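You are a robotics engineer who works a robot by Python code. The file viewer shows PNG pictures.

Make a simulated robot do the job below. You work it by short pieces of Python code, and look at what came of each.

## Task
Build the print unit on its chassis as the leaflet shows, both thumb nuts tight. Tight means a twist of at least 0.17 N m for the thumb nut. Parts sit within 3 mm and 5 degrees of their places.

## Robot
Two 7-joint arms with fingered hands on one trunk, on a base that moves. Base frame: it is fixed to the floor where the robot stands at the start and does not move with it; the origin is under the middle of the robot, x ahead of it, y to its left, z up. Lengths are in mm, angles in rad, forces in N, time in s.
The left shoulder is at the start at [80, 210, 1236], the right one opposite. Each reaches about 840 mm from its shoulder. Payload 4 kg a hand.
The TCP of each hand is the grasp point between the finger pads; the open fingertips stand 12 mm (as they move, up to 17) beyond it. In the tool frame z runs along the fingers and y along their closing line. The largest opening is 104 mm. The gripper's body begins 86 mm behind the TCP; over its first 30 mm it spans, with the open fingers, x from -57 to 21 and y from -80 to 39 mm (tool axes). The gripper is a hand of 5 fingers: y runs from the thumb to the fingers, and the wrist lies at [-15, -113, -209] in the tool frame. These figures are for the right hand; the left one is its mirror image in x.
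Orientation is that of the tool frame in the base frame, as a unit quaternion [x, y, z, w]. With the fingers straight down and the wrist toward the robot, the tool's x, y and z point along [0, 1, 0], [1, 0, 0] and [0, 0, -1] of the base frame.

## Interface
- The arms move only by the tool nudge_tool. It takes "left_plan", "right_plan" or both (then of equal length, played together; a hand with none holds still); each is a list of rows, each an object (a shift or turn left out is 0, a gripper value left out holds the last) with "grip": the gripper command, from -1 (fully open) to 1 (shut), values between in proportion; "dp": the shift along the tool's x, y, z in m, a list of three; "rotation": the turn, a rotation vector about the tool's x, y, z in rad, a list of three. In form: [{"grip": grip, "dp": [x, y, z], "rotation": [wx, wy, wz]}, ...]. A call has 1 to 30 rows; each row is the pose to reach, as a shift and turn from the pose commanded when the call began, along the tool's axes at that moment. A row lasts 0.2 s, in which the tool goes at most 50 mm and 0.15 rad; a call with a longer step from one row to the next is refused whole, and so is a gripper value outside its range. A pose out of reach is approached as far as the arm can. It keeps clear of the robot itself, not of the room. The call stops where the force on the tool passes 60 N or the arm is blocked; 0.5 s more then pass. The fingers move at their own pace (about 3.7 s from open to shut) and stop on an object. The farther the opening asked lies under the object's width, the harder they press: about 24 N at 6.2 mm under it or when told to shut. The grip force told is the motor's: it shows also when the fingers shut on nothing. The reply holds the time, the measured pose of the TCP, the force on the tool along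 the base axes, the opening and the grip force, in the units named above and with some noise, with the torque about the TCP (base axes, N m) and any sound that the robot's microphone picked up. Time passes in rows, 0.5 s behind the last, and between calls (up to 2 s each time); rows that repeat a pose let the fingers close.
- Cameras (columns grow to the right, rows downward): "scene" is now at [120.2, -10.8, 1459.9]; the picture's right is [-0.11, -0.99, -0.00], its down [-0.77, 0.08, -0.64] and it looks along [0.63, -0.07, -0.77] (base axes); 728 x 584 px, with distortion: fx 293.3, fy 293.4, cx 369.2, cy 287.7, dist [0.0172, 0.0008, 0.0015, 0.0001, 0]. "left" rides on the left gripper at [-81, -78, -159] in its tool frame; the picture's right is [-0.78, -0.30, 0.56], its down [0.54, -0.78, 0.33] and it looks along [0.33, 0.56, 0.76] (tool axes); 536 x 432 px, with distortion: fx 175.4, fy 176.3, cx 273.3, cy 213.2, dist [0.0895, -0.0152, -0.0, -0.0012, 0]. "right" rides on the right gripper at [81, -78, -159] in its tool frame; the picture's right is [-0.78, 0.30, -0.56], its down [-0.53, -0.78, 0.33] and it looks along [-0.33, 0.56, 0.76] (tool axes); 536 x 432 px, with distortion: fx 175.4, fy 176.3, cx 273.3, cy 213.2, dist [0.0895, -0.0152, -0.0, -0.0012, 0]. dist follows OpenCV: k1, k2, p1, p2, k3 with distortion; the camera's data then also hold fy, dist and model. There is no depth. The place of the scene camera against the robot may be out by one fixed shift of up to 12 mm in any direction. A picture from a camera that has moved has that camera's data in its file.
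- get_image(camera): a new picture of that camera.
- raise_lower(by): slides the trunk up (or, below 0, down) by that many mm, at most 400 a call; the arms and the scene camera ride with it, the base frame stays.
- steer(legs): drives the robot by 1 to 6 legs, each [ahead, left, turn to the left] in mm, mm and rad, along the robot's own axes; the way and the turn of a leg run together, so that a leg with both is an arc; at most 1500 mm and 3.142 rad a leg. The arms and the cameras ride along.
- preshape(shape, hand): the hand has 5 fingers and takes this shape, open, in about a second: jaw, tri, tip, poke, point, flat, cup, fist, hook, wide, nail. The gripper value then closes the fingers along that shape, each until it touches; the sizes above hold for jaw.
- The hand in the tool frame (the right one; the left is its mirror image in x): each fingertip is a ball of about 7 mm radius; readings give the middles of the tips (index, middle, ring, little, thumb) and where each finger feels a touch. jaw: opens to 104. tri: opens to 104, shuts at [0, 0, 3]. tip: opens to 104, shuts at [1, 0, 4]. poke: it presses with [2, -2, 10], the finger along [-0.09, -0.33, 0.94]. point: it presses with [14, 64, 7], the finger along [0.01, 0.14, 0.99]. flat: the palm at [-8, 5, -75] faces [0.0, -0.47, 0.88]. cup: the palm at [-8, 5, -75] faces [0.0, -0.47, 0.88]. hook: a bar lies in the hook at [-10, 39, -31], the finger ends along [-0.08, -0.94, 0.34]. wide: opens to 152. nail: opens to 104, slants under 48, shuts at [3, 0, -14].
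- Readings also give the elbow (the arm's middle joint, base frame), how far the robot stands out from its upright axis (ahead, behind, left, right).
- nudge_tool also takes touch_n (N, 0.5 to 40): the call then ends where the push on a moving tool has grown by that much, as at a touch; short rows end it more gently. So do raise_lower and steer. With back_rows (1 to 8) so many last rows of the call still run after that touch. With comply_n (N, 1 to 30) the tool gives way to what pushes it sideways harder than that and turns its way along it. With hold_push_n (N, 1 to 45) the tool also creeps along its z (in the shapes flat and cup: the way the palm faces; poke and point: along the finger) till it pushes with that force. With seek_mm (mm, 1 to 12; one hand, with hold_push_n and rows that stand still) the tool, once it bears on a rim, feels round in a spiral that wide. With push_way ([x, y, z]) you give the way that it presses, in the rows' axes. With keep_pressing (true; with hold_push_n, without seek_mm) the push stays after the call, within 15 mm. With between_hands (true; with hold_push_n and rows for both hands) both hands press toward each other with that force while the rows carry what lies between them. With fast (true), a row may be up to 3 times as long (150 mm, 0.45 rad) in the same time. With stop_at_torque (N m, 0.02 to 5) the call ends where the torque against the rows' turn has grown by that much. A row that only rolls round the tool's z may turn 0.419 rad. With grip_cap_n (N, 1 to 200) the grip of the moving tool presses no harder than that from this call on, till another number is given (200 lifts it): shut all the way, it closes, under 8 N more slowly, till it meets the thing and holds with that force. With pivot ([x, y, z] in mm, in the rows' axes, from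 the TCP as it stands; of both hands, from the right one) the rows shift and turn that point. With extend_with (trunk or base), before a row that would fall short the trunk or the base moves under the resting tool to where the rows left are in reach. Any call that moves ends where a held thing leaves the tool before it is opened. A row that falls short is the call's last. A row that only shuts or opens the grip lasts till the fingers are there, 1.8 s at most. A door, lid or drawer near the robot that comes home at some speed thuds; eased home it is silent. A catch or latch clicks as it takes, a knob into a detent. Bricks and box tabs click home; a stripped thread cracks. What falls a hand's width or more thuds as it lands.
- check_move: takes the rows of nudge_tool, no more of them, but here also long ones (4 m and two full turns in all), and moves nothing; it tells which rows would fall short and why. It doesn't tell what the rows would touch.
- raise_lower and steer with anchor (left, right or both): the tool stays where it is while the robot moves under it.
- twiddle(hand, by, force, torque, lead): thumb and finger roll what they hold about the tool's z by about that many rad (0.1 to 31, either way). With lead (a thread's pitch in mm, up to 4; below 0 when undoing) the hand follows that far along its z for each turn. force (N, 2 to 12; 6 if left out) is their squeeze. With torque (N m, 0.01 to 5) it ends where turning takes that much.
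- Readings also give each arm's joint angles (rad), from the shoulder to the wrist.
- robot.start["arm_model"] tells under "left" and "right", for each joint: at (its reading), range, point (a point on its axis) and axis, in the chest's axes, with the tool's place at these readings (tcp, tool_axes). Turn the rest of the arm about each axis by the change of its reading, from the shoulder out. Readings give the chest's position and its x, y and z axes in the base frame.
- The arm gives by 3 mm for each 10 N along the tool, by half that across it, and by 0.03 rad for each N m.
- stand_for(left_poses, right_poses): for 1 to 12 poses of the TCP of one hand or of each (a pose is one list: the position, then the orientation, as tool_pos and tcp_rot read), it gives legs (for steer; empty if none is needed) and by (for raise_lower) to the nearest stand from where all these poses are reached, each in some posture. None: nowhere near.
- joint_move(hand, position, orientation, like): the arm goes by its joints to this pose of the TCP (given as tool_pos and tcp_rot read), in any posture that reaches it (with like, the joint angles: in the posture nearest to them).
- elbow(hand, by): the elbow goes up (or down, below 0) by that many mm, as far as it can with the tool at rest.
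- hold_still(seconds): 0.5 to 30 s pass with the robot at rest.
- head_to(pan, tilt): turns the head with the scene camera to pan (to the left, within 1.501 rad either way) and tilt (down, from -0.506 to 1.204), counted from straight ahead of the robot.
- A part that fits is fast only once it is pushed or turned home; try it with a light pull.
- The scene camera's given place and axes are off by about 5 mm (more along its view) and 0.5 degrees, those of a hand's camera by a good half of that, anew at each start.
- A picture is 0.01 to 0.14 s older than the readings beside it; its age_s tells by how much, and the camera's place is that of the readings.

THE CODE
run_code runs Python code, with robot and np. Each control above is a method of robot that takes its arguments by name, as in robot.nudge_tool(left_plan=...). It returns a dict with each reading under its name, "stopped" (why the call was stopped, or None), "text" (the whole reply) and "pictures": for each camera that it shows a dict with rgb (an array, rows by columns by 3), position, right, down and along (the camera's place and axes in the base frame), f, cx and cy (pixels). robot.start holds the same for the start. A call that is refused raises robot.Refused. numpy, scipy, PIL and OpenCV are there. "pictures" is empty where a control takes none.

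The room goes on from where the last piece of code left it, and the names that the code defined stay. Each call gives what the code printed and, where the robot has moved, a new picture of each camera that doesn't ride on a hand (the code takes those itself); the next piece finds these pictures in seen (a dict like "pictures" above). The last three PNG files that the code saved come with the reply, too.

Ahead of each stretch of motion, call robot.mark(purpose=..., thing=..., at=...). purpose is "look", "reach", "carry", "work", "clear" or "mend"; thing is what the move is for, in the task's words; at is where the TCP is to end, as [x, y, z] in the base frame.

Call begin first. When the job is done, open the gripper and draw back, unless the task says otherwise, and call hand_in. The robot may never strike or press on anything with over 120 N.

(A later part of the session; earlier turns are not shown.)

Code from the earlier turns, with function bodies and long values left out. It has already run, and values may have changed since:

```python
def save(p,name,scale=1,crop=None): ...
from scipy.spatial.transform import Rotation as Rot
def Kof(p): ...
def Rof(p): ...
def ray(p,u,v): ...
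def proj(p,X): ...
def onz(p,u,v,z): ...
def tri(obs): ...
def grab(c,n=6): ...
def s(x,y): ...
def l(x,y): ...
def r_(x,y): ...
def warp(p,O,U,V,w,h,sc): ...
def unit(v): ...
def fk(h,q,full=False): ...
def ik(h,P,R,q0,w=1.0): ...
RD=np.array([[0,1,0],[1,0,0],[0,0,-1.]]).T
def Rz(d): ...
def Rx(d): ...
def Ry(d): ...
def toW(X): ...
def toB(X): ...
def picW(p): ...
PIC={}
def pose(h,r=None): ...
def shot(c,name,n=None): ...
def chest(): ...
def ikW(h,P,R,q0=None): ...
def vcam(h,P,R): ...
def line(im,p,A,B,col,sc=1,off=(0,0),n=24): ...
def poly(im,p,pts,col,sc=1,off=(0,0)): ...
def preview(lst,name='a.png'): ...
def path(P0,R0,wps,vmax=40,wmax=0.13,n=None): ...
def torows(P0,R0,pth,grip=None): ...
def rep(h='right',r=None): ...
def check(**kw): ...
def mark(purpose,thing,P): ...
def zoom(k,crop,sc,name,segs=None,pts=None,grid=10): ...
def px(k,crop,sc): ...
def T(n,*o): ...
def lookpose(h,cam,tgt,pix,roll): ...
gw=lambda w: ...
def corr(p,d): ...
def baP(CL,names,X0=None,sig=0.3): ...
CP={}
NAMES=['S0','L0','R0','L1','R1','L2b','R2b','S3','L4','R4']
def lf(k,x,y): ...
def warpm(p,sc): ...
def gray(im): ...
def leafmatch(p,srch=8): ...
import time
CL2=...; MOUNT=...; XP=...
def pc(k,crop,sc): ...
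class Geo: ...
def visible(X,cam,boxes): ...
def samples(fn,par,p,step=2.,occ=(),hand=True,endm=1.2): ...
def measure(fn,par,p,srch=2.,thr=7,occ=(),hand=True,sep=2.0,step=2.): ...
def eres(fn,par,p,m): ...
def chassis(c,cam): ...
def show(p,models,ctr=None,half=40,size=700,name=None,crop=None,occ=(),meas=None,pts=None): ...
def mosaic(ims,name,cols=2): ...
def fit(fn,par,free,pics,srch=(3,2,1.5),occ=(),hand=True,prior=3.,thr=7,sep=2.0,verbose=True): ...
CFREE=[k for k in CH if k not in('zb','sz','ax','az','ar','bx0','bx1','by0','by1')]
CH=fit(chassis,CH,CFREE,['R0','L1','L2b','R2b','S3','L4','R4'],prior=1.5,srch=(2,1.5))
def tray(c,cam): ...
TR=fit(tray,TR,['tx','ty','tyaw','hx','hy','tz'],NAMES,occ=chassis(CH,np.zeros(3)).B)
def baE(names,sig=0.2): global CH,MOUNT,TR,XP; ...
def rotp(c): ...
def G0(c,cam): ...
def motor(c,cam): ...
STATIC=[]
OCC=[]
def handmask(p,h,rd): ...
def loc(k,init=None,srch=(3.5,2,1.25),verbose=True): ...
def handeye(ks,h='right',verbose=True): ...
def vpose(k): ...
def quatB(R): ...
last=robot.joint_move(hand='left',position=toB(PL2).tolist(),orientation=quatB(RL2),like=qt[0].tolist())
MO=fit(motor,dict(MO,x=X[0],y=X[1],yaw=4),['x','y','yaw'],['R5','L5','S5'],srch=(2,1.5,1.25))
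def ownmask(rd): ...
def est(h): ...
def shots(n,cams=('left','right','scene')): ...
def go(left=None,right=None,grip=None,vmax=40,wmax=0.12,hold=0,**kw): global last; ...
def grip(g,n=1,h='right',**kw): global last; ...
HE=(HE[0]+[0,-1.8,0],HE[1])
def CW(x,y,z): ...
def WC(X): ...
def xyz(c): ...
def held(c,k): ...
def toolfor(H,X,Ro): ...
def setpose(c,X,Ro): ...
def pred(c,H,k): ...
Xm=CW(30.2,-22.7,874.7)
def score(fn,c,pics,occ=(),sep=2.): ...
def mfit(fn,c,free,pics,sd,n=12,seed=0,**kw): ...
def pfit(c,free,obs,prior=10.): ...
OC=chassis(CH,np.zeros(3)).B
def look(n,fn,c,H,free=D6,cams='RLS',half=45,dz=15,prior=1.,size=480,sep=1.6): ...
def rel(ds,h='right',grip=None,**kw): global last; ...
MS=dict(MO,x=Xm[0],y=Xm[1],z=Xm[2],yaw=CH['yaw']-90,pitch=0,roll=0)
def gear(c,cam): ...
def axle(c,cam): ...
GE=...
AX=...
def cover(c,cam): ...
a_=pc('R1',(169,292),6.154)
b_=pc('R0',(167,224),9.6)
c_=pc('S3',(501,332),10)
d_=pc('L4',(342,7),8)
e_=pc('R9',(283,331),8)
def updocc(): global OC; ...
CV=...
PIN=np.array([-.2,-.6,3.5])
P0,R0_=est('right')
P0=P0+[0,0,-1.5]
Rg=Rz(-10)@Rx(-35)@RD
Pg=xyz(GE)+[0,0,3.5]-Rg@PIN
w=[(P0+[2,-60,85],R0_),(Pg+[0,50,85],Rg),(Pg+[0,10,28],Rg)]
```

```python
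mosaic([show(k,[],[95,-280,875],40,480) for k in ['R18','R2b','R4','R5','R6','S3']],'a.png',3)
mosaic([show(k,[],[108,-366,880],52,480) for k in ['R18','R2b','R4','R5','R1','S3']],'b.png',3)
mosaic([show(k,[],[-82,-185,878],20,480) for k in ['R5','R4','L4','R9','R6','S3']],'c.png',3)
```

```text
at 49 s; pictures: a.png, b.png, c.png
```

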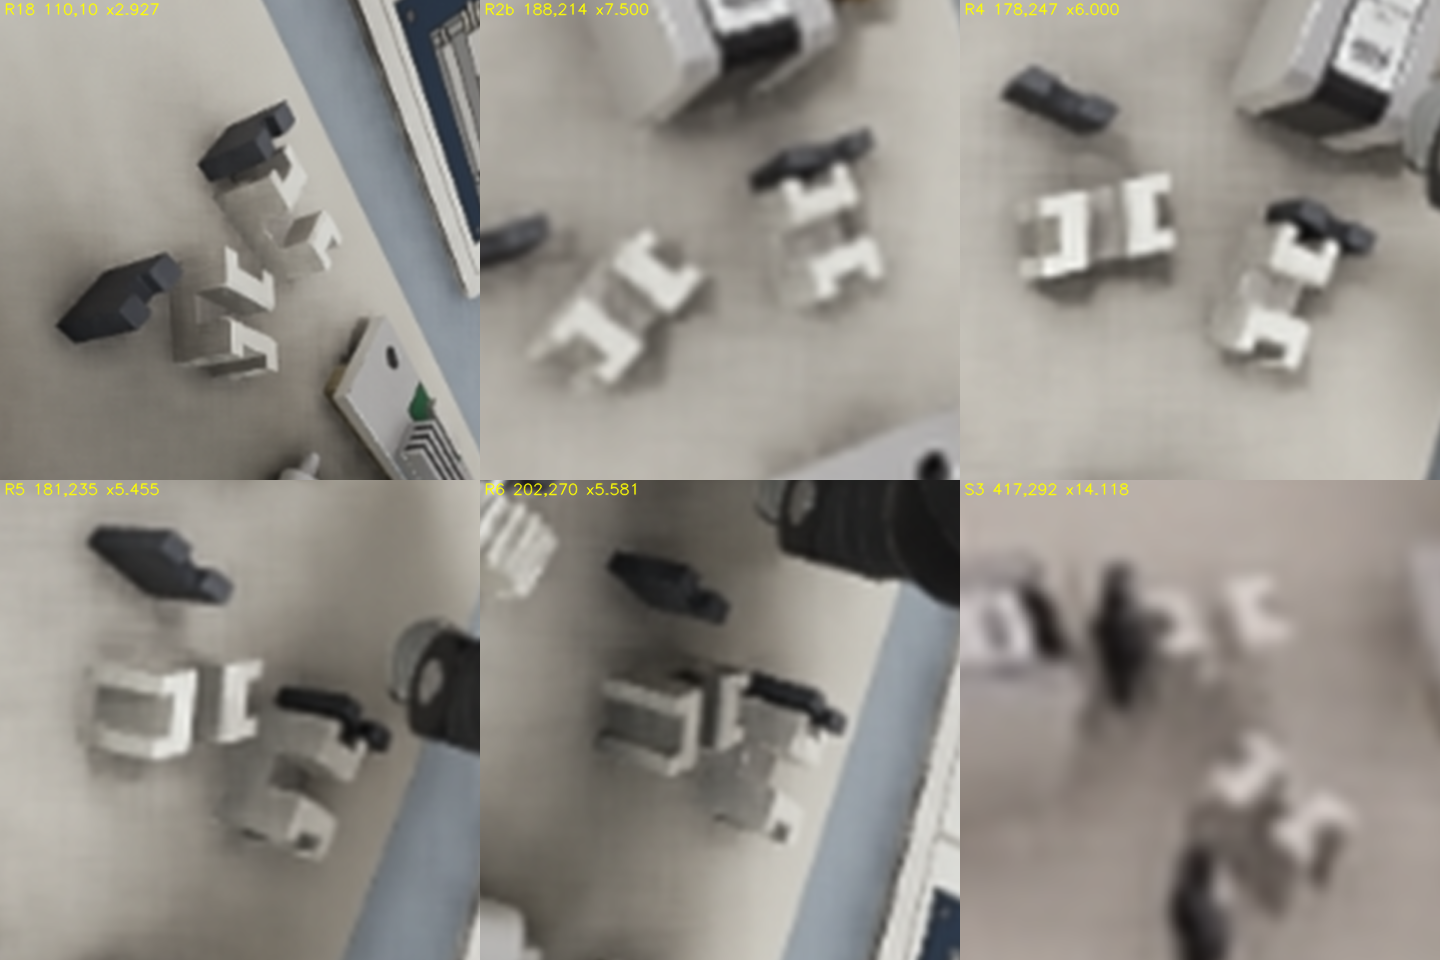

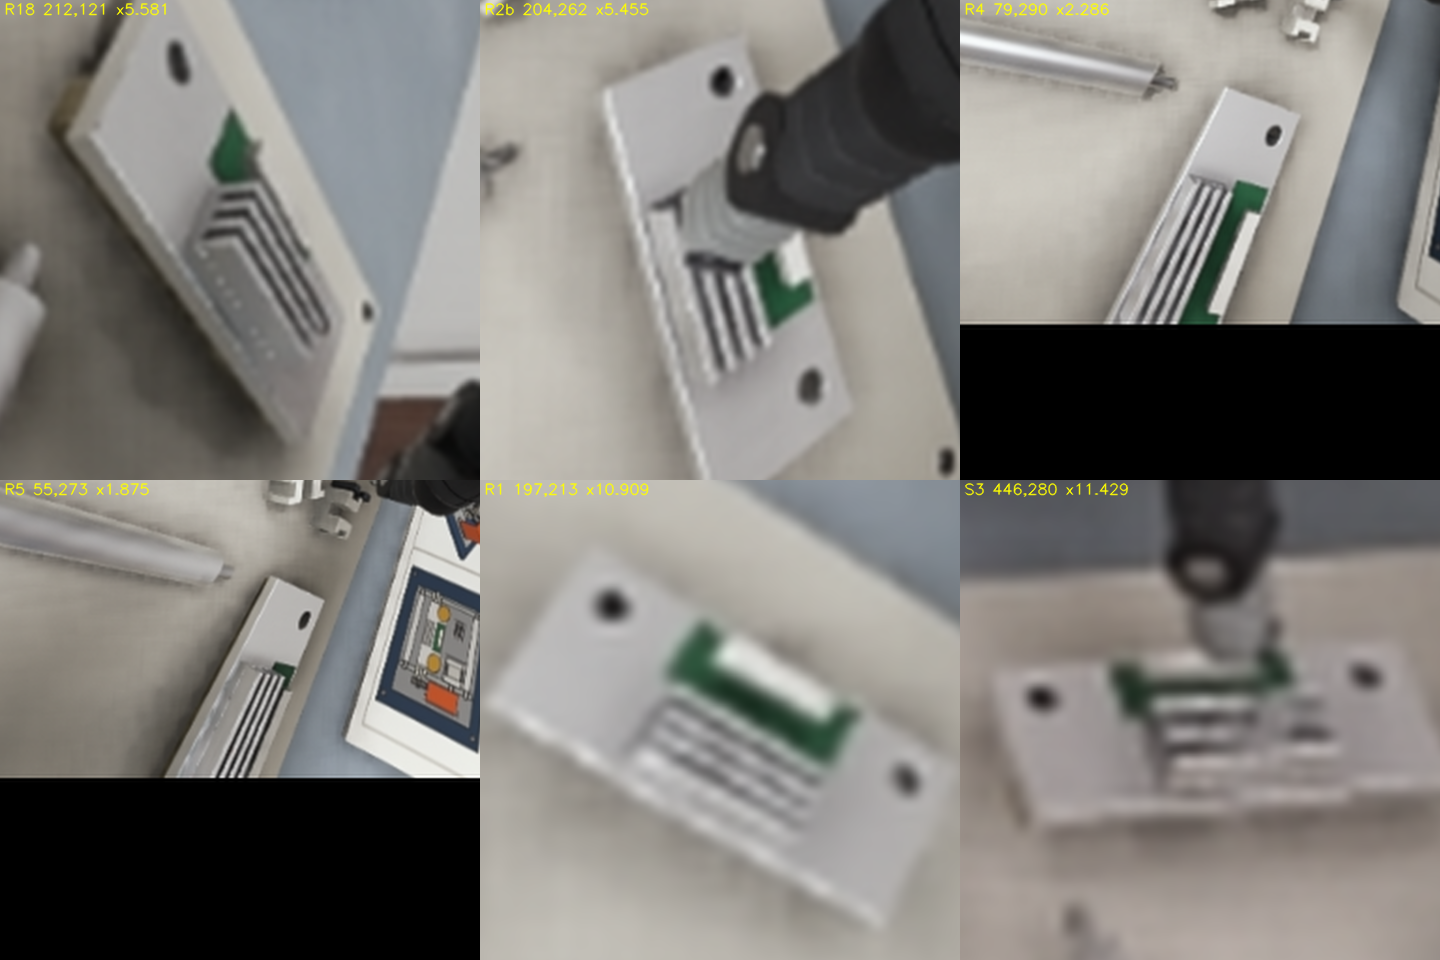

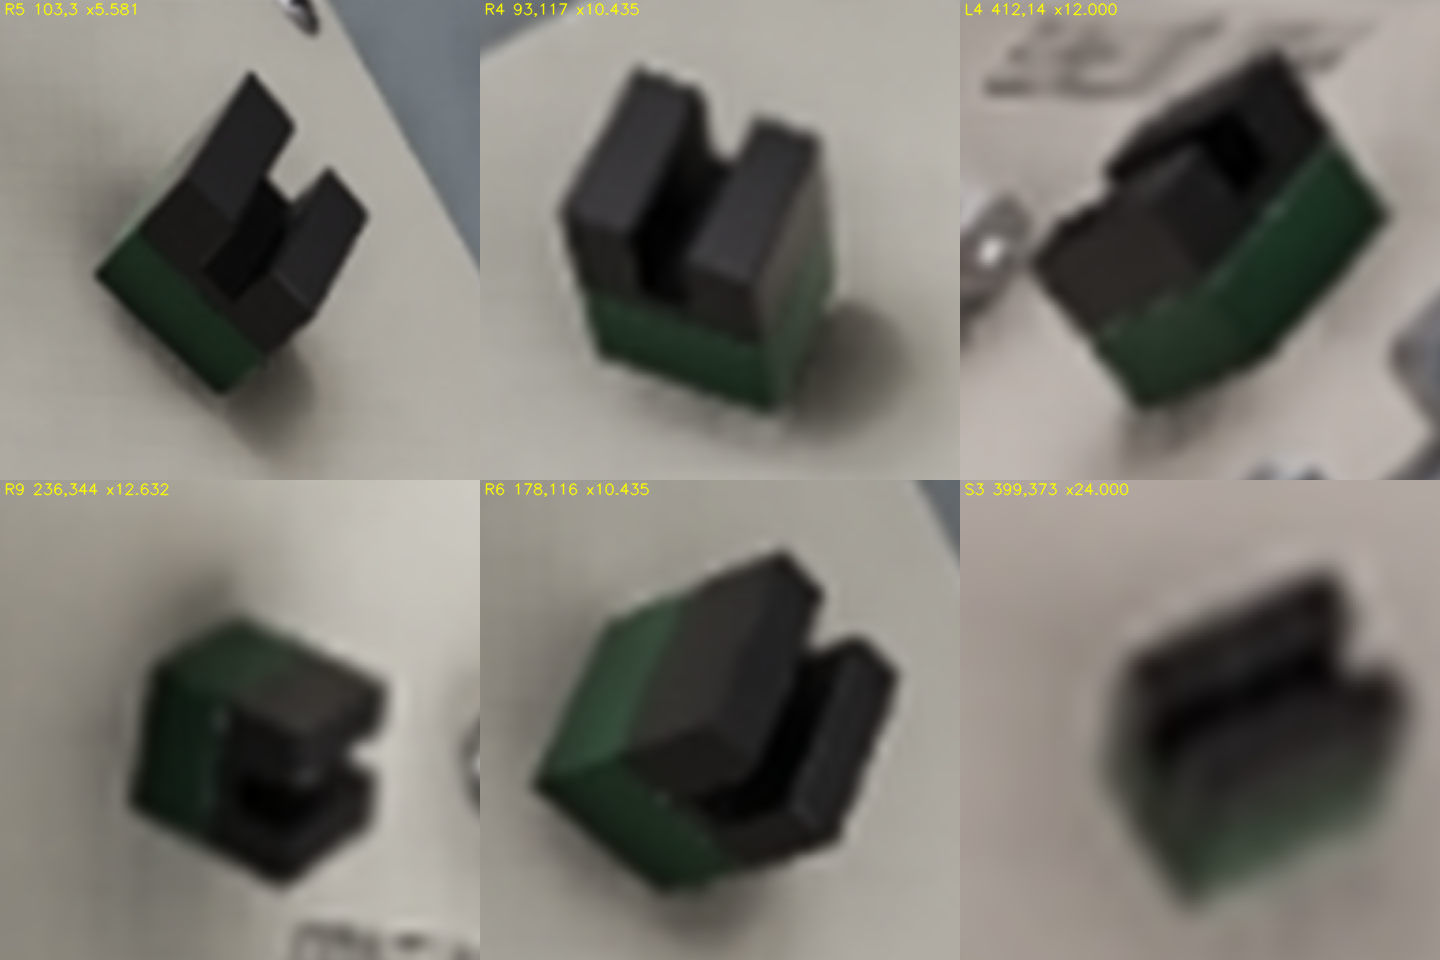

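```python
def uprism(g,pf,y0,y1):
    for y in(y0,y1): g.loop([(x,y,z) for x,z in pf])
    for x,z in pf: g.seg((x,y0,z),(x,y1,z))
def sensor(c,cam):
    g=G0(c,cam);w,l,h,s,d=c['w']/2,c['l']/2,c['h'],c['s']/2,c['d']
    uprism(g,[(-w,0),(-w,h),(-s,h),(-s,d),(s,d),(s,h),(w,h),(w,0)],-l,l)
    if c.get('g'): g.rect(-w,w,-l,l,c['g'])
    g.occ(-w,w,-l,l,0,d);g.occ(-w,-s,-l,l,0,h);g.occ(s,w,-l,l,0,h);return g
def bearing(c,cam):
    g=G0(c,cam);L,l,w,gv,h,s,d=c['L']/2,c['l']/2,c['w']/2,c['gv']/2,c['h'],c['s']/2,c['d']
    for e in(1,-1):
        pf=[(e*s,-w),(e*L,-w),(e*L,-gv),(e*l,-gv),(e*l,gv),(e*L,gv),(e*L,w),(e*s,w)];g.loop([(x,y,h) for x,y in pf])
        for i,(x,y) in enumerate(pf): g.seg((x,y,d if i in(0,7) else 0),(x,y,h))
        g.seg((-L,e*w,0),(L,e*w,0));g.seg((e*l,-gv,0),(e*l,gv,0))
        g.occ(*sorted((e*s,e*l)),-w,w,0,h);g.occ(*sorted((e*s,e*L)),-w,-gv,0,h);g.occ(*sorted((e*s,e*L)),gv,w,0,h)
    g.rect(-s,s,-w,w,d);g.occ(-l,l,-w,w,0,d);return g
def cocc(g,y0,y1,r):
    for a in(0,30,60): q=r*.7;g.B.append((g.R@Ry(a),g.t,np.array([-q,y0,-q]),np.array([q,y1,q])))
def rod(c,cam):
    g=G0(c,cam);l=c['l']/2;g.cyl((0,-l,0),(0,l,0),c['r']);cocc(g,-l,l,c['r'])
    for e,L in((1,c['L1']),(-1,c['L2'])):
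        g.cyl((0,e*l,0),(0,e*L,0),c['r2']);g.circ((0,e*l,0),1,c['r'],16)
        if e==1 or 'gr' not in c: g.circ((0,e*L,0),1,c['r2'],8)
    cocc(g,-c['L2'],c['L1'],c['r2'])
    if 'gr' in c:
        cocc(g,-c['L2']-c['gt'],-c['L2'],c['gr'])
        if c.get('showg'): g.circ((0,-c['L2'],0),1,c['gr'],20);g.circ((0,-c['L2']-c['gt'],0),1,c['gr'],20)
    return g
def head(c,cam):
    g=G0(c,cam);l=c['l']/2;g.box(c['x0'],c['x1'],-l,l,-c['t'],0)
    for e in(1,-1): g.circ((0,e*c['hs']/2,0),2,c['hr'],12)
    g.rect(c['g0'],c['x1']-.5,-c['gl']/2,c['gl']/2,1);g.box(c['f0'],c['f1'],-c['fl']/2,c['fl']/2,0,c['fh'],top=c.get('fins',0),bot=c.get('fins',0),vert=c.get('fins',0));g.occ(0,6,-12,12,0,5);return g
def nut(c,cam):
    g=G0(c,cam);g.circ((0,0,0),2,c['r'],20);g.circ((0,0,-c['t']),2,c['r'],20);g.cyl((0,0,0),(0,0,-c['t']),c['r'])
    if c.get('hub'): g.cyl((0,0,-c['t']),(0,0,-c['h']),c['hub']);g.circ((0,0,-c['h']),2,c['hub'],16)
    for a in range(0,90,10):
        r=c['r']*.99/np.sqrt(2);g.B.append((g.R@Rz(a),g.t,np.array([-r,-r,-c['t']]),np.array([r,r,0])))
        if c.get('hub'): r=c['hub']*.99/np.sqrt(2);g.B.append((g.R@Rz(a),g.t,np.array([-r,-r,-c['h']]),np.array([r,r,0])))
    return g
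a_=pc('R18',(110,10),2.927);b_=pc('R2b',(188,214),7.5);c_=pc('R4',(178,247),6);d_=pc('R5',(181,235),5.455)
T('h2 near top',a_(136,313),c_(78,78),d_(173,65));T('h2 far top',a_(166,269),c_(140,110),d_(218,106),b_(55,227))
T('h1 near top',a_(258,151),c_(352,213),d_(348,222),b_(332,153));T('h1 far top',a_(281,117),c_(402,237),d_(378,256),b_(380,140))
T('b2 c1',b_(170,228),c_(210,172),a_(229,246));T('b2 c2',b_(125,385),c_(95,278),a_(279,372));T('b1 c1',b_(358,162),c_(385,245),a_(288,143));T('b1 c2',b_(342,305),c_(283,353),a_(328,270))
def F2(k,s=2): return pc(k,(0,0),s)
T('rod1 near',F2('R18')(301,629),F2('R2b',2.5)(134,940),F2('R1')(311,613));T('rod1 far',F2('R18')(434,331),F2('R2b',2.5)(526,724),F2('R1')(386,488))
T('rod2 left',F2('R5')(66,180),F2('R4',2.5)(128,483),F2('R1')(176,628));T('rod2 right',F2('R18')(364,741),F2('R1')(334,682))
T('roller left',F2('R2b',2.5)(238,388),F2('R1')(88,455),F2('L2b',2.5)(1133,156));T('roller right',F2('R5')(289,458),F2('S3',1)(452,343.5))
T('sens',F2('R5')(305,82),F2('R4',2.5)(286,336),F2('R9')(524,737))
```

```text
h2 near top [  48.8 -268.   886.6] [[-0.2, -0.6], [-0.3, 0.2], [0.1, -0.1]]
h2 far top [  62.2 -268.1  885.8] [[0.3, -0.4], [0.3, 0.2], [-0.2, 0.0], [-0.5, 0.1]]
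h1 near top [ 110.7 -268.2  883.4] [[-0.0, -3.9], [0.3, 0.3], [-0.4, 1.3], [-1.5, 0.5]]
h1 far top [ 122.2 -268.5  884.7] [[0.2, -1.2], [0.0, 0.2], [-0.2, -0.1], [-0.2, 0.2]]
b2 c1 [  79.  -273.4  887. ] [[-0.5, -0.1], [-0.1, 0.6], [0.1, -0.7]]
b2 c2 [  67.8 -295.8  886.5] [[1.1, -0.6], [-1.8, 0.1], [-0.2, -0.8]]
b1 c1 [ 117.3 -271.6  886.1] [[0.7, -0.1], [-1.0, -0.1], [-0.2, -1.2]]
b1 c2 [ 106.6 -295.3  885. ] [[0.6, -0.5], [-1.0, 0.1], [-0.1, -0.0]]
rod1 near [ -49.6 -334.2  872.1] [[0.9, -0.7], [0.8, -1.5], [-0.1, 0.6]]
rod1 far [  69.1 -326.6  872.1] [[-0.1, 0.8], [-0.5, 0.3], [0.1, -0.6]]
rod2 left [ -79.4 -261.7  873.4] [[-3.3, -0.8], [-1.3, -0.3], [0.1, -1.2]]
rod2 right [ -84.2 -379.2  875.3] [[-0.6, 1.0], [0.4, -0.4]]
roller left [  -3.5 -151.2  886.2] [[-0.5, 0.1], [0.6, -0.7], [0.9, -0.1]]
roller right [  -7.5 -290.4  892.4] [[-3.4, -1.0], [-0.3, -0.8]]
sens [ -82.5 -187.3  889.1] [[-0.4, -2.7], [-0.7, 0.2], [-0.0, -1.3]]
at 49 s; pictures: none, as the robot has not moved
```

```python
for k in['R5','R6']: CP[k]['mask']=ownmask(CP[k]['rd'])
PARTS={}
def add(n,fn,c,free,pics,**kw):
    print(n,end=': ');occ=OC+sum([f(q,np.array([0,0,2000.])).B for m,(f,q,_) in PARTS.items() if m!=n],[])
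    PARTS[n]=(fn,fit(fn,c,free,pics,**{'srch':(2,1.5,1.25),'prior':dict(yaw=8),'occ':occ,'sep':1.6,**kw}),free)
XY=['x','y','yaw']
add('h1',sensor,dict(x=116,y=-268.3,z=866,yaw=0,w=18,l=4,h=20,s=7,d=16),XY+['w','l','h','s','d'],['R18','R2b','R4','R5','L5','S3'])
add('h2',sensor,dict(x=55.5,y=-268,z=866,yaw=0,w=18,l=4,h=20,s=7,d=16),XY+['w','l','h','s','d'],['R18','R2b','R4','R5','R6','L4','S3'])
add('sens',sensor,dict(x=-82.5,y=-187.3,z=866,yaw=22,w=14,l=20,h=22,s=4,d=13,g=10),XY+['w','l','h','s','d','g'],['R5','R4','L4','R9','R6','S3','R1'])
add('b1',bearing,dict(x=112,y=-283.5,z=866,yaw=90,L=24,l=16,w=11,gv=6.6,h=20,s=7,d=11),XY+['L','l','w','gv','h','s'],['R18','R2b','R4','R5','R6'])
add('b2',bearing,dict(x=73.4,y=-284.6,z=866,yaw=38,L=24,l=16,w=11,gv=6.6,h=20,s=7,d=11),XY+['L','l','w','gv','h','s','d'],['R18','R2b','R4','R5','R6'])
add('rod1',rod,dict(x=9.8,y=-330.4,z=872,yaw=-86.3,l=100,r=6,r2=2.5,L1=59,L2=59),XY+['z','l','r','r2','L1','L2'],['R18','R2b','R4','R5','R1','S3','R0'])
add('rod2',rod,dict(x=-82,y=-320.5,z=872,yaw=-2,l=100,r=6,r2=2.5,L1=59,L2=59),XY+['z','l','r','r2','L1','L2'],['R18','R4','R5','R6','R1','S3','R0','L4'])
add('roller',rod,dict(x=-3.5,y=-214,z=886,yaw=0,l=96,r=8,r2=3,L1=62,L2=67,gt=8,gr=14),XY+['z','l','r','r2','L1'],['R18','R2b','R4','R5','R6','R1','S3','R0','L2b'])
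add('head',head,dict(x=118,y=-367,z=881,yaw=-1,l=92,x0=-32,x1=9,t=3,hs=71,hr=3.3,g0=-8,gl=40,f0=-30,f1=-10,fl=36,fh=10),XY+['z','l','x0','x1','hs','hr','g0','gl'],['R18','R2b','R4','R5','R1','S3','R0'])
add('nut1',nut,dict(x=118.4,y=-171.2,z=882,yaw=0,r=11,t=8,h=16),['x','y','z','r','t'],['R2b','R4','R5','L2b','R1','S3','L1'])
add('nut2',nut,dict(x=50.7,y=-175.9,z=882,yaw=0,r=11,t=8,h=16),['x','y','z','r','t'],['R2b','R4','L2b','R1','S3','L1'])
ALL=[(f,c) for f,c,_ in PARTS.values()]
show('R18',ALL+[(gear,GE),(cover,CV),(tray,TR)],crop=(60,30,310,420),size=900,name='a.png');show('R4',ALL,crop=(0,110,290,432),size=1200,name='b.png');show('R5',ALL,crop=(80,0,290,400),size=750,name='c.png');
```

```text
h1: x=115.75(0.17) y=-269.05(0.05) yaw=-0.69(0.42) w=17.65(0.31) l=3.90(0.12) h=19.57(0.21) s=6.00(0.74) d=18.78(0.93)
[('R18', 42, 0.12), ('R2b', 10, 0.13), ('R4', 11, 0.45), ('R5', 25, 0.3), ('L5', 14, 0.32), ('S3', 5, 0.02)]
h2: x=55.54(0.09) y=-268.26(0.04) yaw=-0.13(0.30) w=17.76(0.20) l=3.57(0.08) h=20.21(0.18) s=6.46(0.45) d=16.12(0.32)
[('R18', 59, 0.16), ('R2b', 14, 0.23), ('R4', 17, 0.32), ('R5', 31, 0.37), ('R6', 24, 0.43), ('L4', 21, 0.23), ('S3', 5, 0.08)]
sens: x=-82.41(0.03) y=-187.06(0.07) yaw=19.51(0.27) w=13.81(0.08) l=19.06(0.13) h=24.55(0.09) s=3.66(0.11) d=11.50(0.50) g=12.16(0.36)
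[('R5', 87, 0.26), ('R4', 75, 0.19), ('L4', 45, 0.15), ('R9', 43, 0.25), ('R6', 83, 0.19), ('S3', 24, 0.21), ('R1', 69, 0.38)]
b1: x=111.25(0.13) y=-283.25(0.05) yaw=93.23(0.43) L=21.94(0.14) l=16.09(0.31) w=12.74(0.21) gv=6.47(0.30) h=20.01(0.13) s=6.53(0.18)
[('R18', 86, 0.19), ('R2b', 32, 0.17), ('R4', 29, 0.2), ('R5', 40, 0.36), ('R6', 30, 0.32)]
b2: x=72.96(0.08) y=-284.58(0.04) yaw=33.41(0.28) L=21.89(0.14) l=15.96(0.17) w=12.81(0.10) gv=6.74(0.15) h=20.19(0.10) s=6.45(0.15) d=9.40(0.25)
[('R18', 121, 0.19), ('R2b', 23, 0.18), ('R4', 47, 0.17), ('R5', 47, 0.25), ('R6', 55, 0.21)]
rod1: x=9.77(0.07) y=-330.10(0.04) yaw=-86.05(0.04) z=871.99(0.08) l=100.48(0.14) r=5.99(0.03) r2=2.37(0.05) L1=59.70(0.19) L2=59.72(0.13)
[('R18', 77, 0.1), ('R2b', 70, 0.32), ('R4', 62, 0.18), ('R5', 43, 0.19), ('R1', 48, 0.26), ('S3', 36, 0.09), ('R0', 43, 0.13)]
rod2: x=-81.28(0.05) y=-320.73(0.11) yaw=-1.58(0.05) z=872.64(0.13) l=100.98(0.24) r=4.89(0.05) r2=2.45(0.03) L1=59.64(0.19) L2=58.90(0.53)
[('R18', 35, 0.34), ('R4', 28, 0.14), ('R5', 30, 0.15), ('R6', 31, 0.45), ('R1', 58, 0.3), ('S3', 46, 0.6), ('R0', 51, 0.27), ('L4', 38, 0.35)]
roller: x=-3.78(0.02) y=-215.16(0.12) yaw=-0.52(0.03) z=886.95(0.07) l=97.07(0.24) r=8.32(0.02) r2=2.87(0.03) L1=63.49(0.24)
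[('R18', 43, 0.18), ('R2b', 79, 0.14), ('R4', 81, 0.09), ('R5', 84, 0.41), ('R6', 77, 0.16), ('R1', 65, 0.1), ('S3', 51, 0.1), ('R0', 65, 0.17), ('L2b', 48, 0.23)]
head: x=118.87(0.15) y=-367.71(0.07) yaw=-0.60(0.12) z=879.85(0.13) l=92.05(0.13) x0=-31.33(0.16) x1=8.58(0.14) hs=71.99(0.20) hr=3.38(0.08) g0=-8.14(0.37) gl=40.01(0.17)
[('R18', 100, 0.21), ('R2b', 51, 0.1), ('R4', 80, 0.12), ('R5', 56, 0.22), ('R1', 86, 0.12), ('S3', 28, 0.13), ('R0', 20, 0.21)]
nut1: x=119.27(0.12) y=-171.02(0.11) z=882.55(0.20) r=12.11(0.09) t=9.21(0.36)
[('R2b', 29, 0.13), ('R4', 12, 0.1), ('R5', 21, 0.18), ('L2b', 25, 0.13), ('R1', 27, 0.13), ('S3', 26, 0.1), ('L1', 22, 0.14)]
nut2: x=51.20(0.08) y=-175.50(0.09) z=882.58(0.16) r=12.16(0.07) t=9.42(0.42)
[('R2b', 27, 0.14), ('R4', 27, 0.11), ('L2b', 30, 0.14), ('R1', 25, 0.1), ('S3', 24, 0.16), ('L1', 24, 0.18)]
at 49 s; pictures: a.png, b.png, c.png
```

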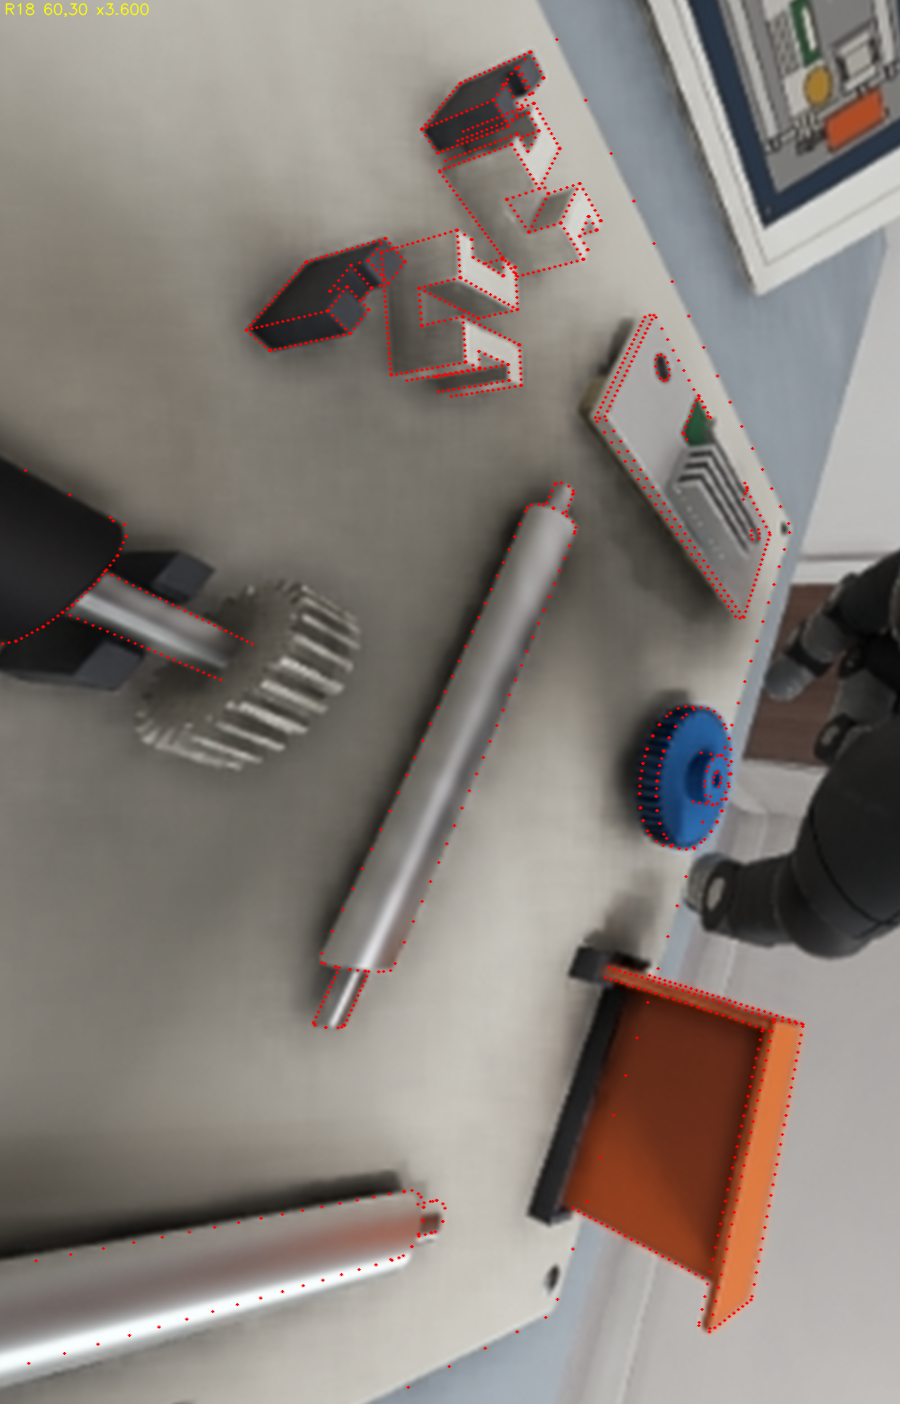

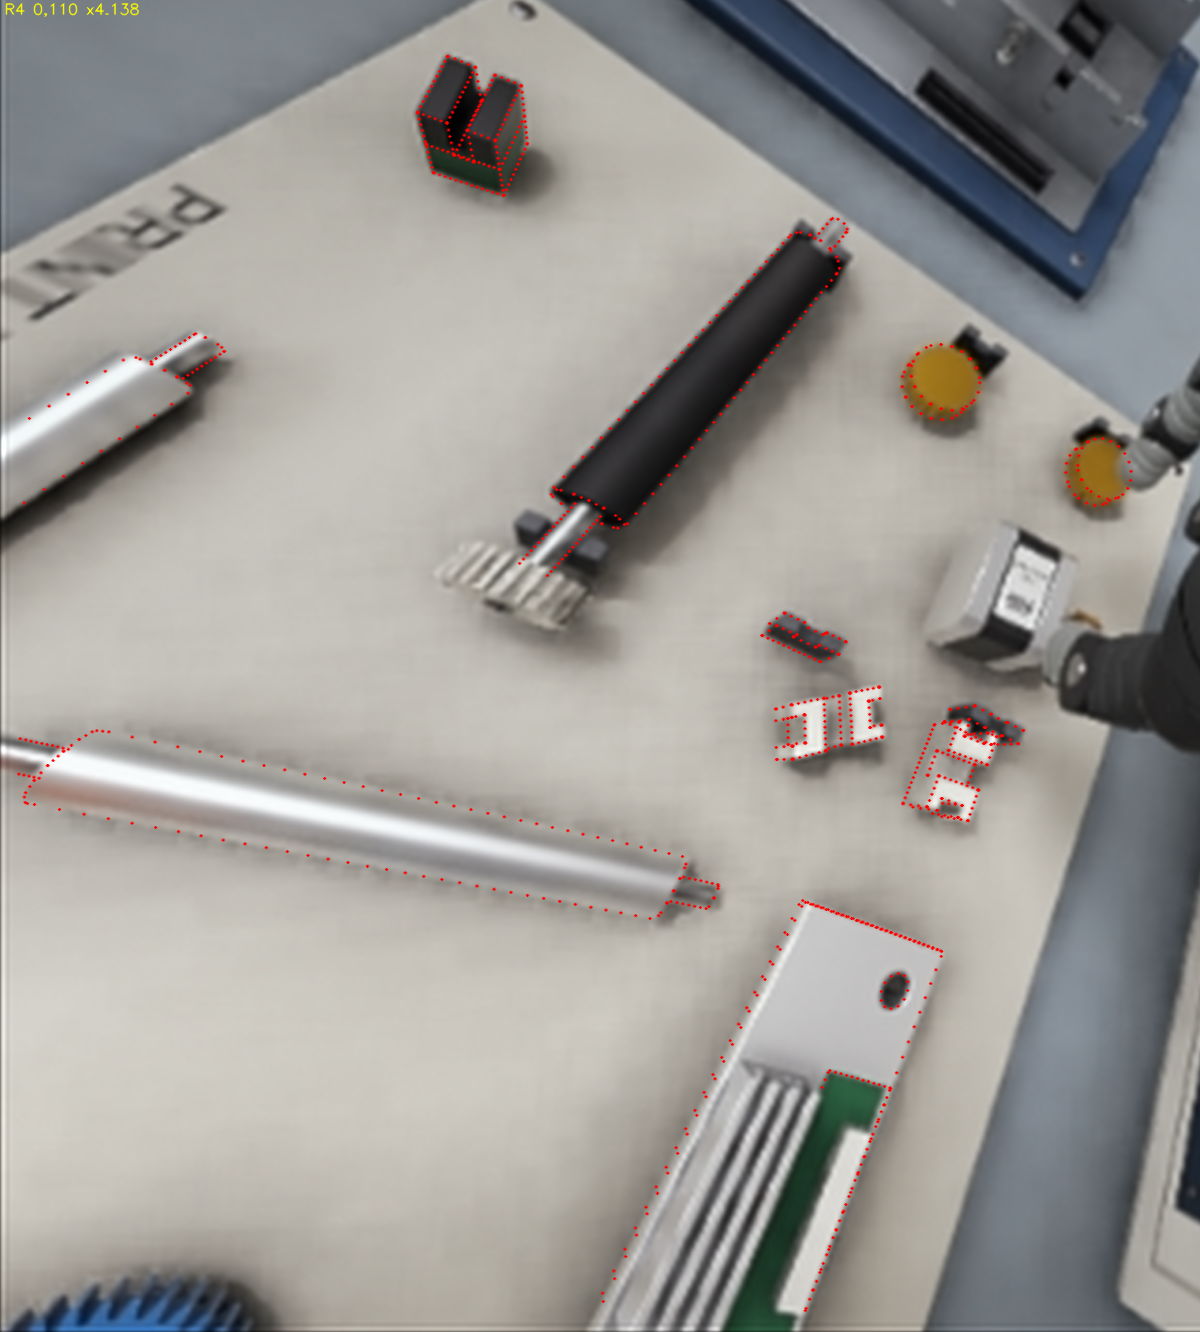

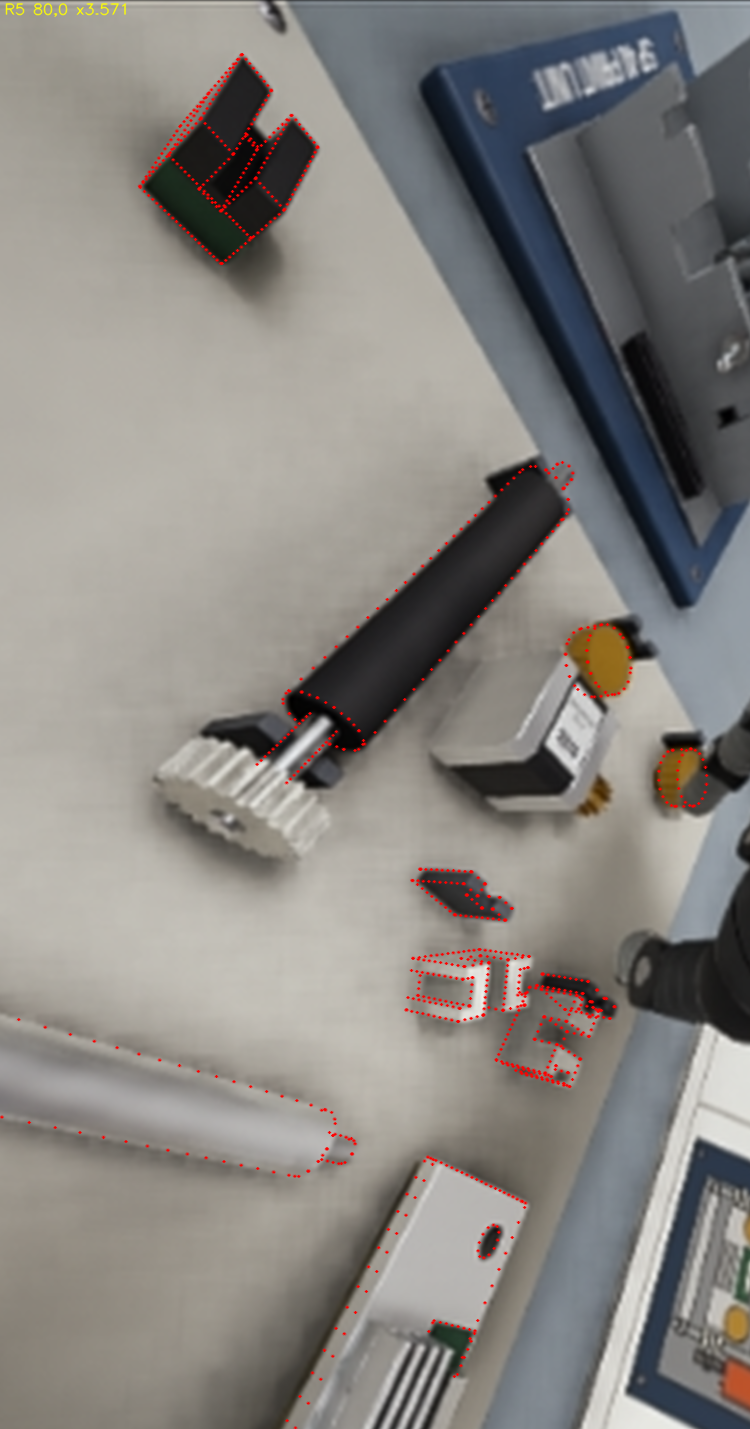

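```python
add('rod2',rod,dict(PARTS['rod1'][1],x=-82,y=-320.7,yaw=-1.8),XY,['R18','R4','R5','R6','R1','S3','R0','L4'],srch=(3,2,1.25))
PARTS['cover']=(cover,CV,['x','y','yaw','l','h','w']);PARTS['gear']=(gear,GE,['x','y','z','t','r','hh']);PARTS['chassis']=(chassis,CH,CFREE);PARTS['tray']=(tray,TR,['tx','ty','tyaw','hx','hy','tz'])
def baM(names,sig=0.2,srch=1.25,its=3):
    global CH,TR,MOUNT,XP
    cams=['left','right','scene'];OB={k:{} for k in names}
    for n in CL2:
        for p,u,v in CL2[n]:
            if p['name'] in OB and n[:2] not in('lf','nu','ho'): OB[p['name']][n]=[u,v]
    for k in names: OB[k].update({n:uv for n,uv in leafmatch(CP[k]).items() if n in XP})
    pn=list(XP);ob={k:([pn.index(n) for n in OB[k]],list(OB[k].values())) for k in names}
    occ=sum([f(q,np.array([0,0,2000.])).B for f,q,_ in PARTS.values()],[]);mn=list(PARTS)
    def msk(k):
        p=CP[k];return dict(p,mask=p['hm']) if 'hm' in p else p
    ms={k:[measure(PARTS[m][0],PARTS[m][1],msk(k),srch,occ=occ,sep=1.8) for m in mn] for k in names}
    n0=18+6*len(names);n1=n0+3*len(pn);of=np.cumsum([n1]+[len(PARTS[m][2]) for m in mn])
    def dof(k):
        R=Rof(PIC[k]);return np.r_[R@(CP[k]['position']-PIC[k]['position']),Rot.from_matrix(R@Rof(CP[k]).T).as_rotvec()*1000]-MOUNT[PIC[k]['cam']]
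    x=np.r_[np.concatenate([MOUNT[c] for c in cams]),np.concatenate([dof(k) for k in names]),np.concatenate([XP[n] for n in pn]),np.concatenate([[PARTS[m][1][k] for k in PARTS[m][2]] for m in mn])]
    def cam_(x,j): ci=cams.index(PIC[names[j]]['cam']);return corr(PIC[names[j]],x[6*ci:6*ci+6]+x[18+6*j:24+6*j])
    def par_(x,i): return dict(PARTS[mn[i]][1],**dict(zip(PARTS[mn[i]][2],x[of[i]:of[i+1]])))
    def fp(x,j): o=ob[names[j]];return ((proj(cam_(x,j),x[n0:n1].reshape(-1,3)[o[0]])-o[1])/sig).ravel() if o[0] else np.zeros(0)
    def fm(x,j,i): return eres(PARTS[mn[i]][0],par_(x,i),cam_(x,j),ms[names[j]][i])/(.45 if mn[i] in('chassis','tray') else 1.2 if mn[i][:3]=='rod' else .6)
    def fa(x,j): return [fp(x,j)]+[fm(x,j,i) for i in range(len(mn))]
    pw=np.zeros(len(x));pw[:18]=1/np.array([2,2,3,5,5,5,2,2,3,5,5,5,8,8,8,9,9,9.]);pw[18:n0]=np.tile(1/np.array([1.1,1.1,1.1,2,2,2]),len(names));pw[n1:]=1;pw[n0:n1]=.05;xp=x.copy();xp[:n0]=0
    for it in range(its):
        Hh=np.diag(pw**2);b=pw**2*(x-xp)
        for j,k in enumerate(names):
            rs=fa(x,j);ro=np.cumsum([0]+[len(r) for r in rs]);r0=np.concatenate(rs);J=np.zeros((len(r0),len(x)));ci=cams.index(PIC[k]['cam'])
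            for c in range(18+6*j,24+6*j): y=x.copy();y[c]+=1e-3;J[:,c]=(np.concatenate(fa(y,j))-r0)/1e-3
            for i in range(len(mn)):
                if len(rs[i+1]):
                    for c in range(of[i],of[i+1]): y=x.copy();y[c]+=1e-3;J[ro[i+1]:ro[i+2],c]=(fm(y,j,i)-rs[i+1])/1e-3
            for a in range(3):
                y=x.copy();y[n0+a:n1:3]+=1e-3;d=(fp(y,j)-rs[0])/1e-3
                for ii,i in enumerate(ob[k][0]): J[2*ii:2*ii+2,n0+3*i+a]=d[2*ii:2*ii+2]
            J[:,6*ci:6*ci+6]=J[:,18+6*j:24+6*j];w=1/(1+(r0/1.5)**2);Hh+=J.T@(J*w[:,None]);b+=J.T@(w*r0)
        x=x-np.linalg.solve(Hh,b);xp[n0:]=x[n0:]
    MOUNT=dict(zip(cams,x[:18].reshape(3,6)));XP.update(zip(pn,x[n0:n1].reshape(-1,3)))
    for i,m in enumerate(mn): PARTS[m][1].update(par_(x,i))
    print(x[:18].reshape(3,6))
    for j,k in enumerate(names): CP[k]=dict(CP[k],**cam_(x,j));print(k,x[18+6*j:24+6*j].round(1),np.median(np.abs(np.concatenate(fa(x,j)))).round(2),end=' | ')
CL2['tFR'].append(F2('R18')(555.5,353.5));CL2['tNR'].append(F2('R18')(427,770));CL2['cFL']+=[F2('R9')(350,304),F2('L5')(728,491)];CL2['cNR']+=[F2('R9')(416,708),F2('R5')(432,59)];CL2['cFR'].append(F2('R5')(550,321))
N2=NAMES+['R5','L5','R6','R9','R15','R18']
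t0=time.time();baM(N2,srch=2);baM(N2);print(time.time()-t0)
for m in PARTS: print(m,{k:round(float(PARTS[m][1][k]),2) for k in PARTS[m][2]})
handeye(['R0','R2b','R4','R5','R6','R9','R15','R18']);print(HE[0])
```

```text
rod2: x=-82.29(0.04) y=-320.69(0.06) yaw=-2.30(0.05)
[('R18', 41, 0.36), ('R4', 28, 0.38), ('R5', 32, 0.27), ('R6', 41, 0.36), ('R1', 43, 0.3), ('S3', 42, 0.37), ('R0', 46, 0.07), ('L4', 38, 0.34)]
[[ 0.349  0.321 -3.661  0.433  4.911 -2.241]
 [-0.487  2.818 -1.338 -3.004  1.709 -0.435]
 [-0.245 -1.711  0.629  3.546  3.282  5.587]]
S0 [ 0.8 -0.2 -0.4 -0.2 -0.3  0.2] 0.26 | L0 [ 0.4 -0.  -1.   1.   0.   1.2] 0.23 | R0 [ 0.7  0.3 -0.3 -1.  -0.3 -0.5] 0.24 | L1 [ 1.2 -0.1  0.4 -1.5 -1.  -0.5] 0.22 | R1 [ 1.4  2.  -0.3  1.4 -1.   0.7] 0.24 | L2b [-1.1 -0.   0.8  0.1 -0.6 -0.6] 0.3 | R2b [-0.3 -0.3  0.9  0.1  0.5 -1. ] 0.29 | S3 [-0.8  0.1  0.4  0.4  0.5  0.1] 0.26 | L4 [-0.4  1.2 -0.1  0.2  0.  -0.5] 0.31 | R4 [ 1.2  0.2  0.7 -0.2 -1.9  0.3] 0.27 | R5 [ 0.5  0.   0.2  0.3 -0.9  0.5] 0.31 | L5 [ 0.1 -0.9 -0.7  0.2  2.3  0.1] 0.3 | R6 [ 0.2 -0.   1.   0.6  0.7  1.2] 0.3 | R9 [-1.2  0.4 -0.9 -1.1  0.6 -0.5] 0.3 | R15 [-0.8 -0.7 -0.3  0.4  1.4 -0.8] 0.29 | R18 [-1.8 -1.  -1.2 -1.2  1.3  0. ] 0.27 | [[ 0.603  0.121 -3.565  0.329  4.947 -2.253]
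 [-0.557  3.016 -1.278 -3.041  1.697 -0.506]
 [ 0.127 -1.306  1.04   3.88   3.149  5.593]]
S0 [ 0.6 -0.1 -0.3 -0.1 -0.1  0.2] 0.19 | L0 [ 0.6  0.1 -1.   0.9 -0.1  1.1] 0.2 | R0 [ 0.7  0.3 -0.2 -0.9 -0.2 -0.4] 0.22 | L1 [ 1.3  0.1  0.4 -1.5 -0.9 -0.5] 0.23 | R1 [ 1.6  2.1 -0.2  1.5 -1.1  0.7] 0.22 | L2b [-1.2 -0.1  0.8  0.  -0.5 -0.5] 0.28 | R2b [-0.4 -0.2  0.9  0.3  0.7 -0.9] 0.26 | S3 [-0.6  0.   0.3  0.3  0.3  0.1] 0.23 | L4 [-0.5  1.1  0.   0.3  0.  -0.5] 0.3 | R4 [ 1.1  0.2  0.5 -0.2 -2.1  0.3] 0.22 | R5 [ 0.3 -0.1 -0.1  0.  -0.7  0.5] 0.28 | L5 [-0.  -1.  -0.6  0.3  2.2  0.1] 0.27 | R6 [-0.  -0.1  0.8  0.5  0.8  1.2] 0.25 | R9 [-1.   0.4 -0.7 -1.2  0.5 -0.5] 0.27 | R15 [-0.7 -0.6 -0.1  0.5  1.4 -0.7] 0.27 | R18 [-1.7 -1.  -1.1 -1.   1.  -0.2] 0.24 | 22.582881927490234
h1 {'x': 115.27, 'y': -269.85, 'yaw': -0.64, 'w': 17.75, 'l': 3.93, 'h': 19.65, 's': 7.6, 'd': 17.91}
h2 {'x': 55.39, 'y': -269.0, 'yaw': -0.63, 'w': 17.76, 'l': 3.81, 'h': 19.47, 's': 6.2, 'd': 15.48}
sens {'x': -82.7, 'y': -187.87, 'yaw': 19.06, 'w': 13.81, 'l': 19.38, 'h': 23.77, 's': 3.72, 'd': 10.88, 'g': 12.42}
b1 {'x': 110.88, 'y': -284.3, 'yaw': 92.47, 'L': 22.11, 'l': 15.95, 'w': 12.69, 'gv': 6.29, 'h': 19.6, 's': 6.38}
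b2 {'x': 72.65, 'y': -285.54, 'yaw': 33.01, 'L': 21.76, 'l': 15.91, 'w': 12.87, 'gv': 6.66, 'h': 19.6, 's': 6.54, 'd': 8.96}
rod1 {'x': 9.11, 'y': -330.86, 'yaw': -86.17, 'z': 871.39, 'l': 100.91, 'r': 5.94, 'r2': 2.14, 'L1': 59.9, 'L2': 60.02}
rod2 {'x': -83.14, 'y': -321.41, 'yaw': -2.56}
roller {'x': -4.01, 'y': -216.58, 'yaw': -0.68, 'z': 886.04, 'l': 95.73, 'r': 8.37, 'r2': 2.88, 'L1': 64.2}
head {'x': 118.47, 'y': -368.97, 'yaw': -0.87, 'z': 878.96, 'l': 92.09, 'x0': -31.25, 'x1': 8.47, 'hs': 72.07, 'hr': 3.39, 'g0': -8.39, 'gl': 40.02}
nut1 {'x': 119.42, 'y': -172.05, 'z': 881.92, 'r': 12.05, 't': 9.73}
nut2 {'x': 51.19, 'y': -176.22, 'z': 881.71, 'r': 12.27, 't': 9.22}
cover {'x': -61.61, 'y': -427.71, 'yaw': -0.63, 'l': 53.81, 'h': 61.55, 'w': 22.4}
gear {'x': 23.56, 'y': -412.73, 'z': 874.21, 't': 7.56, 'r': 22.56, 'hh': 15.08}
chassis {'x': 0.07, 'y': 3.81, 'yaw': -0.68, 'px': 69.41, 'py': 76.2, 'zf': 873.87, 'zw': 913.62, 'wx': 67.42, 'ro': -44.26, 'ri': -37.94, 'li': 65.94, 'lo': 72.01, 'b0': -34.87, 'b1': -17.85, 'bz': 895.59, 'n0': -59.79, 'n1': -53.38, 'f0': 53.35, 'f1': 59.43, 'nz': 905.31, 'fz': 905.56, 'm0': 26.59, 'm1': 33.68, 'mz': 886.89, 'mx0': 9.24, 'mx1': 51.23, 'my0': -41.14, 'my1': -4.28, 'zs': 881.14, 'th': 2.93, 'sx0': 15.25, 'sx1': 36.11, 'sy0': 22.63, 'sy1': 49.49, 'cx0': -12.82, 'cx1': 47.97, 'cy0': -72.22, 'cy1': -62.97, 'zc': 880.99, 'sx': -7.36, 'syr': -21.34, 'syl': 50.05, 'sr': 4.82, 'sr2': 3.01}
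tray {'tx': 24.78, 'ty': -292.61, 'tyaw': -0.72, 'hx': 139.71, 'hy': 159.7, 'tz': 865.13}
R0 [  79.18  -81.66 -159.43] [0. 0. 0.] [269.7 241.9]
R2b [  78.87  -81.   -159.83] [ 1.1  3.1 -0.2] [269.7 242.4]
R4 [  79.67  -80.03 -158.52] [1.3 2.8 0.6] [270.6 243.1]
R5 [  81.59  -80.83 -159.11] [-1.5  1.1  0.3] [271.4 243.8]
R6 [  79.24  -80.08 -157.46] [-1.1  2.1  1.4] [270.5 242.9]
R9 [  82.33  -81.94 -158.79] [-1.1 -0.3  1.1] [272.2 243. ]
R15 [  81.51  -81.88 -158.95] [-0.3 -0.1 -1.2] [271.7 242.8]
R18 [  82.8   -81.69 -159.06] [2.4 2.6 1.8] [273. 243.]
[  78.889  -81.556 -159.889]
at 49 s; pictures: none, as the robot has not moved
```

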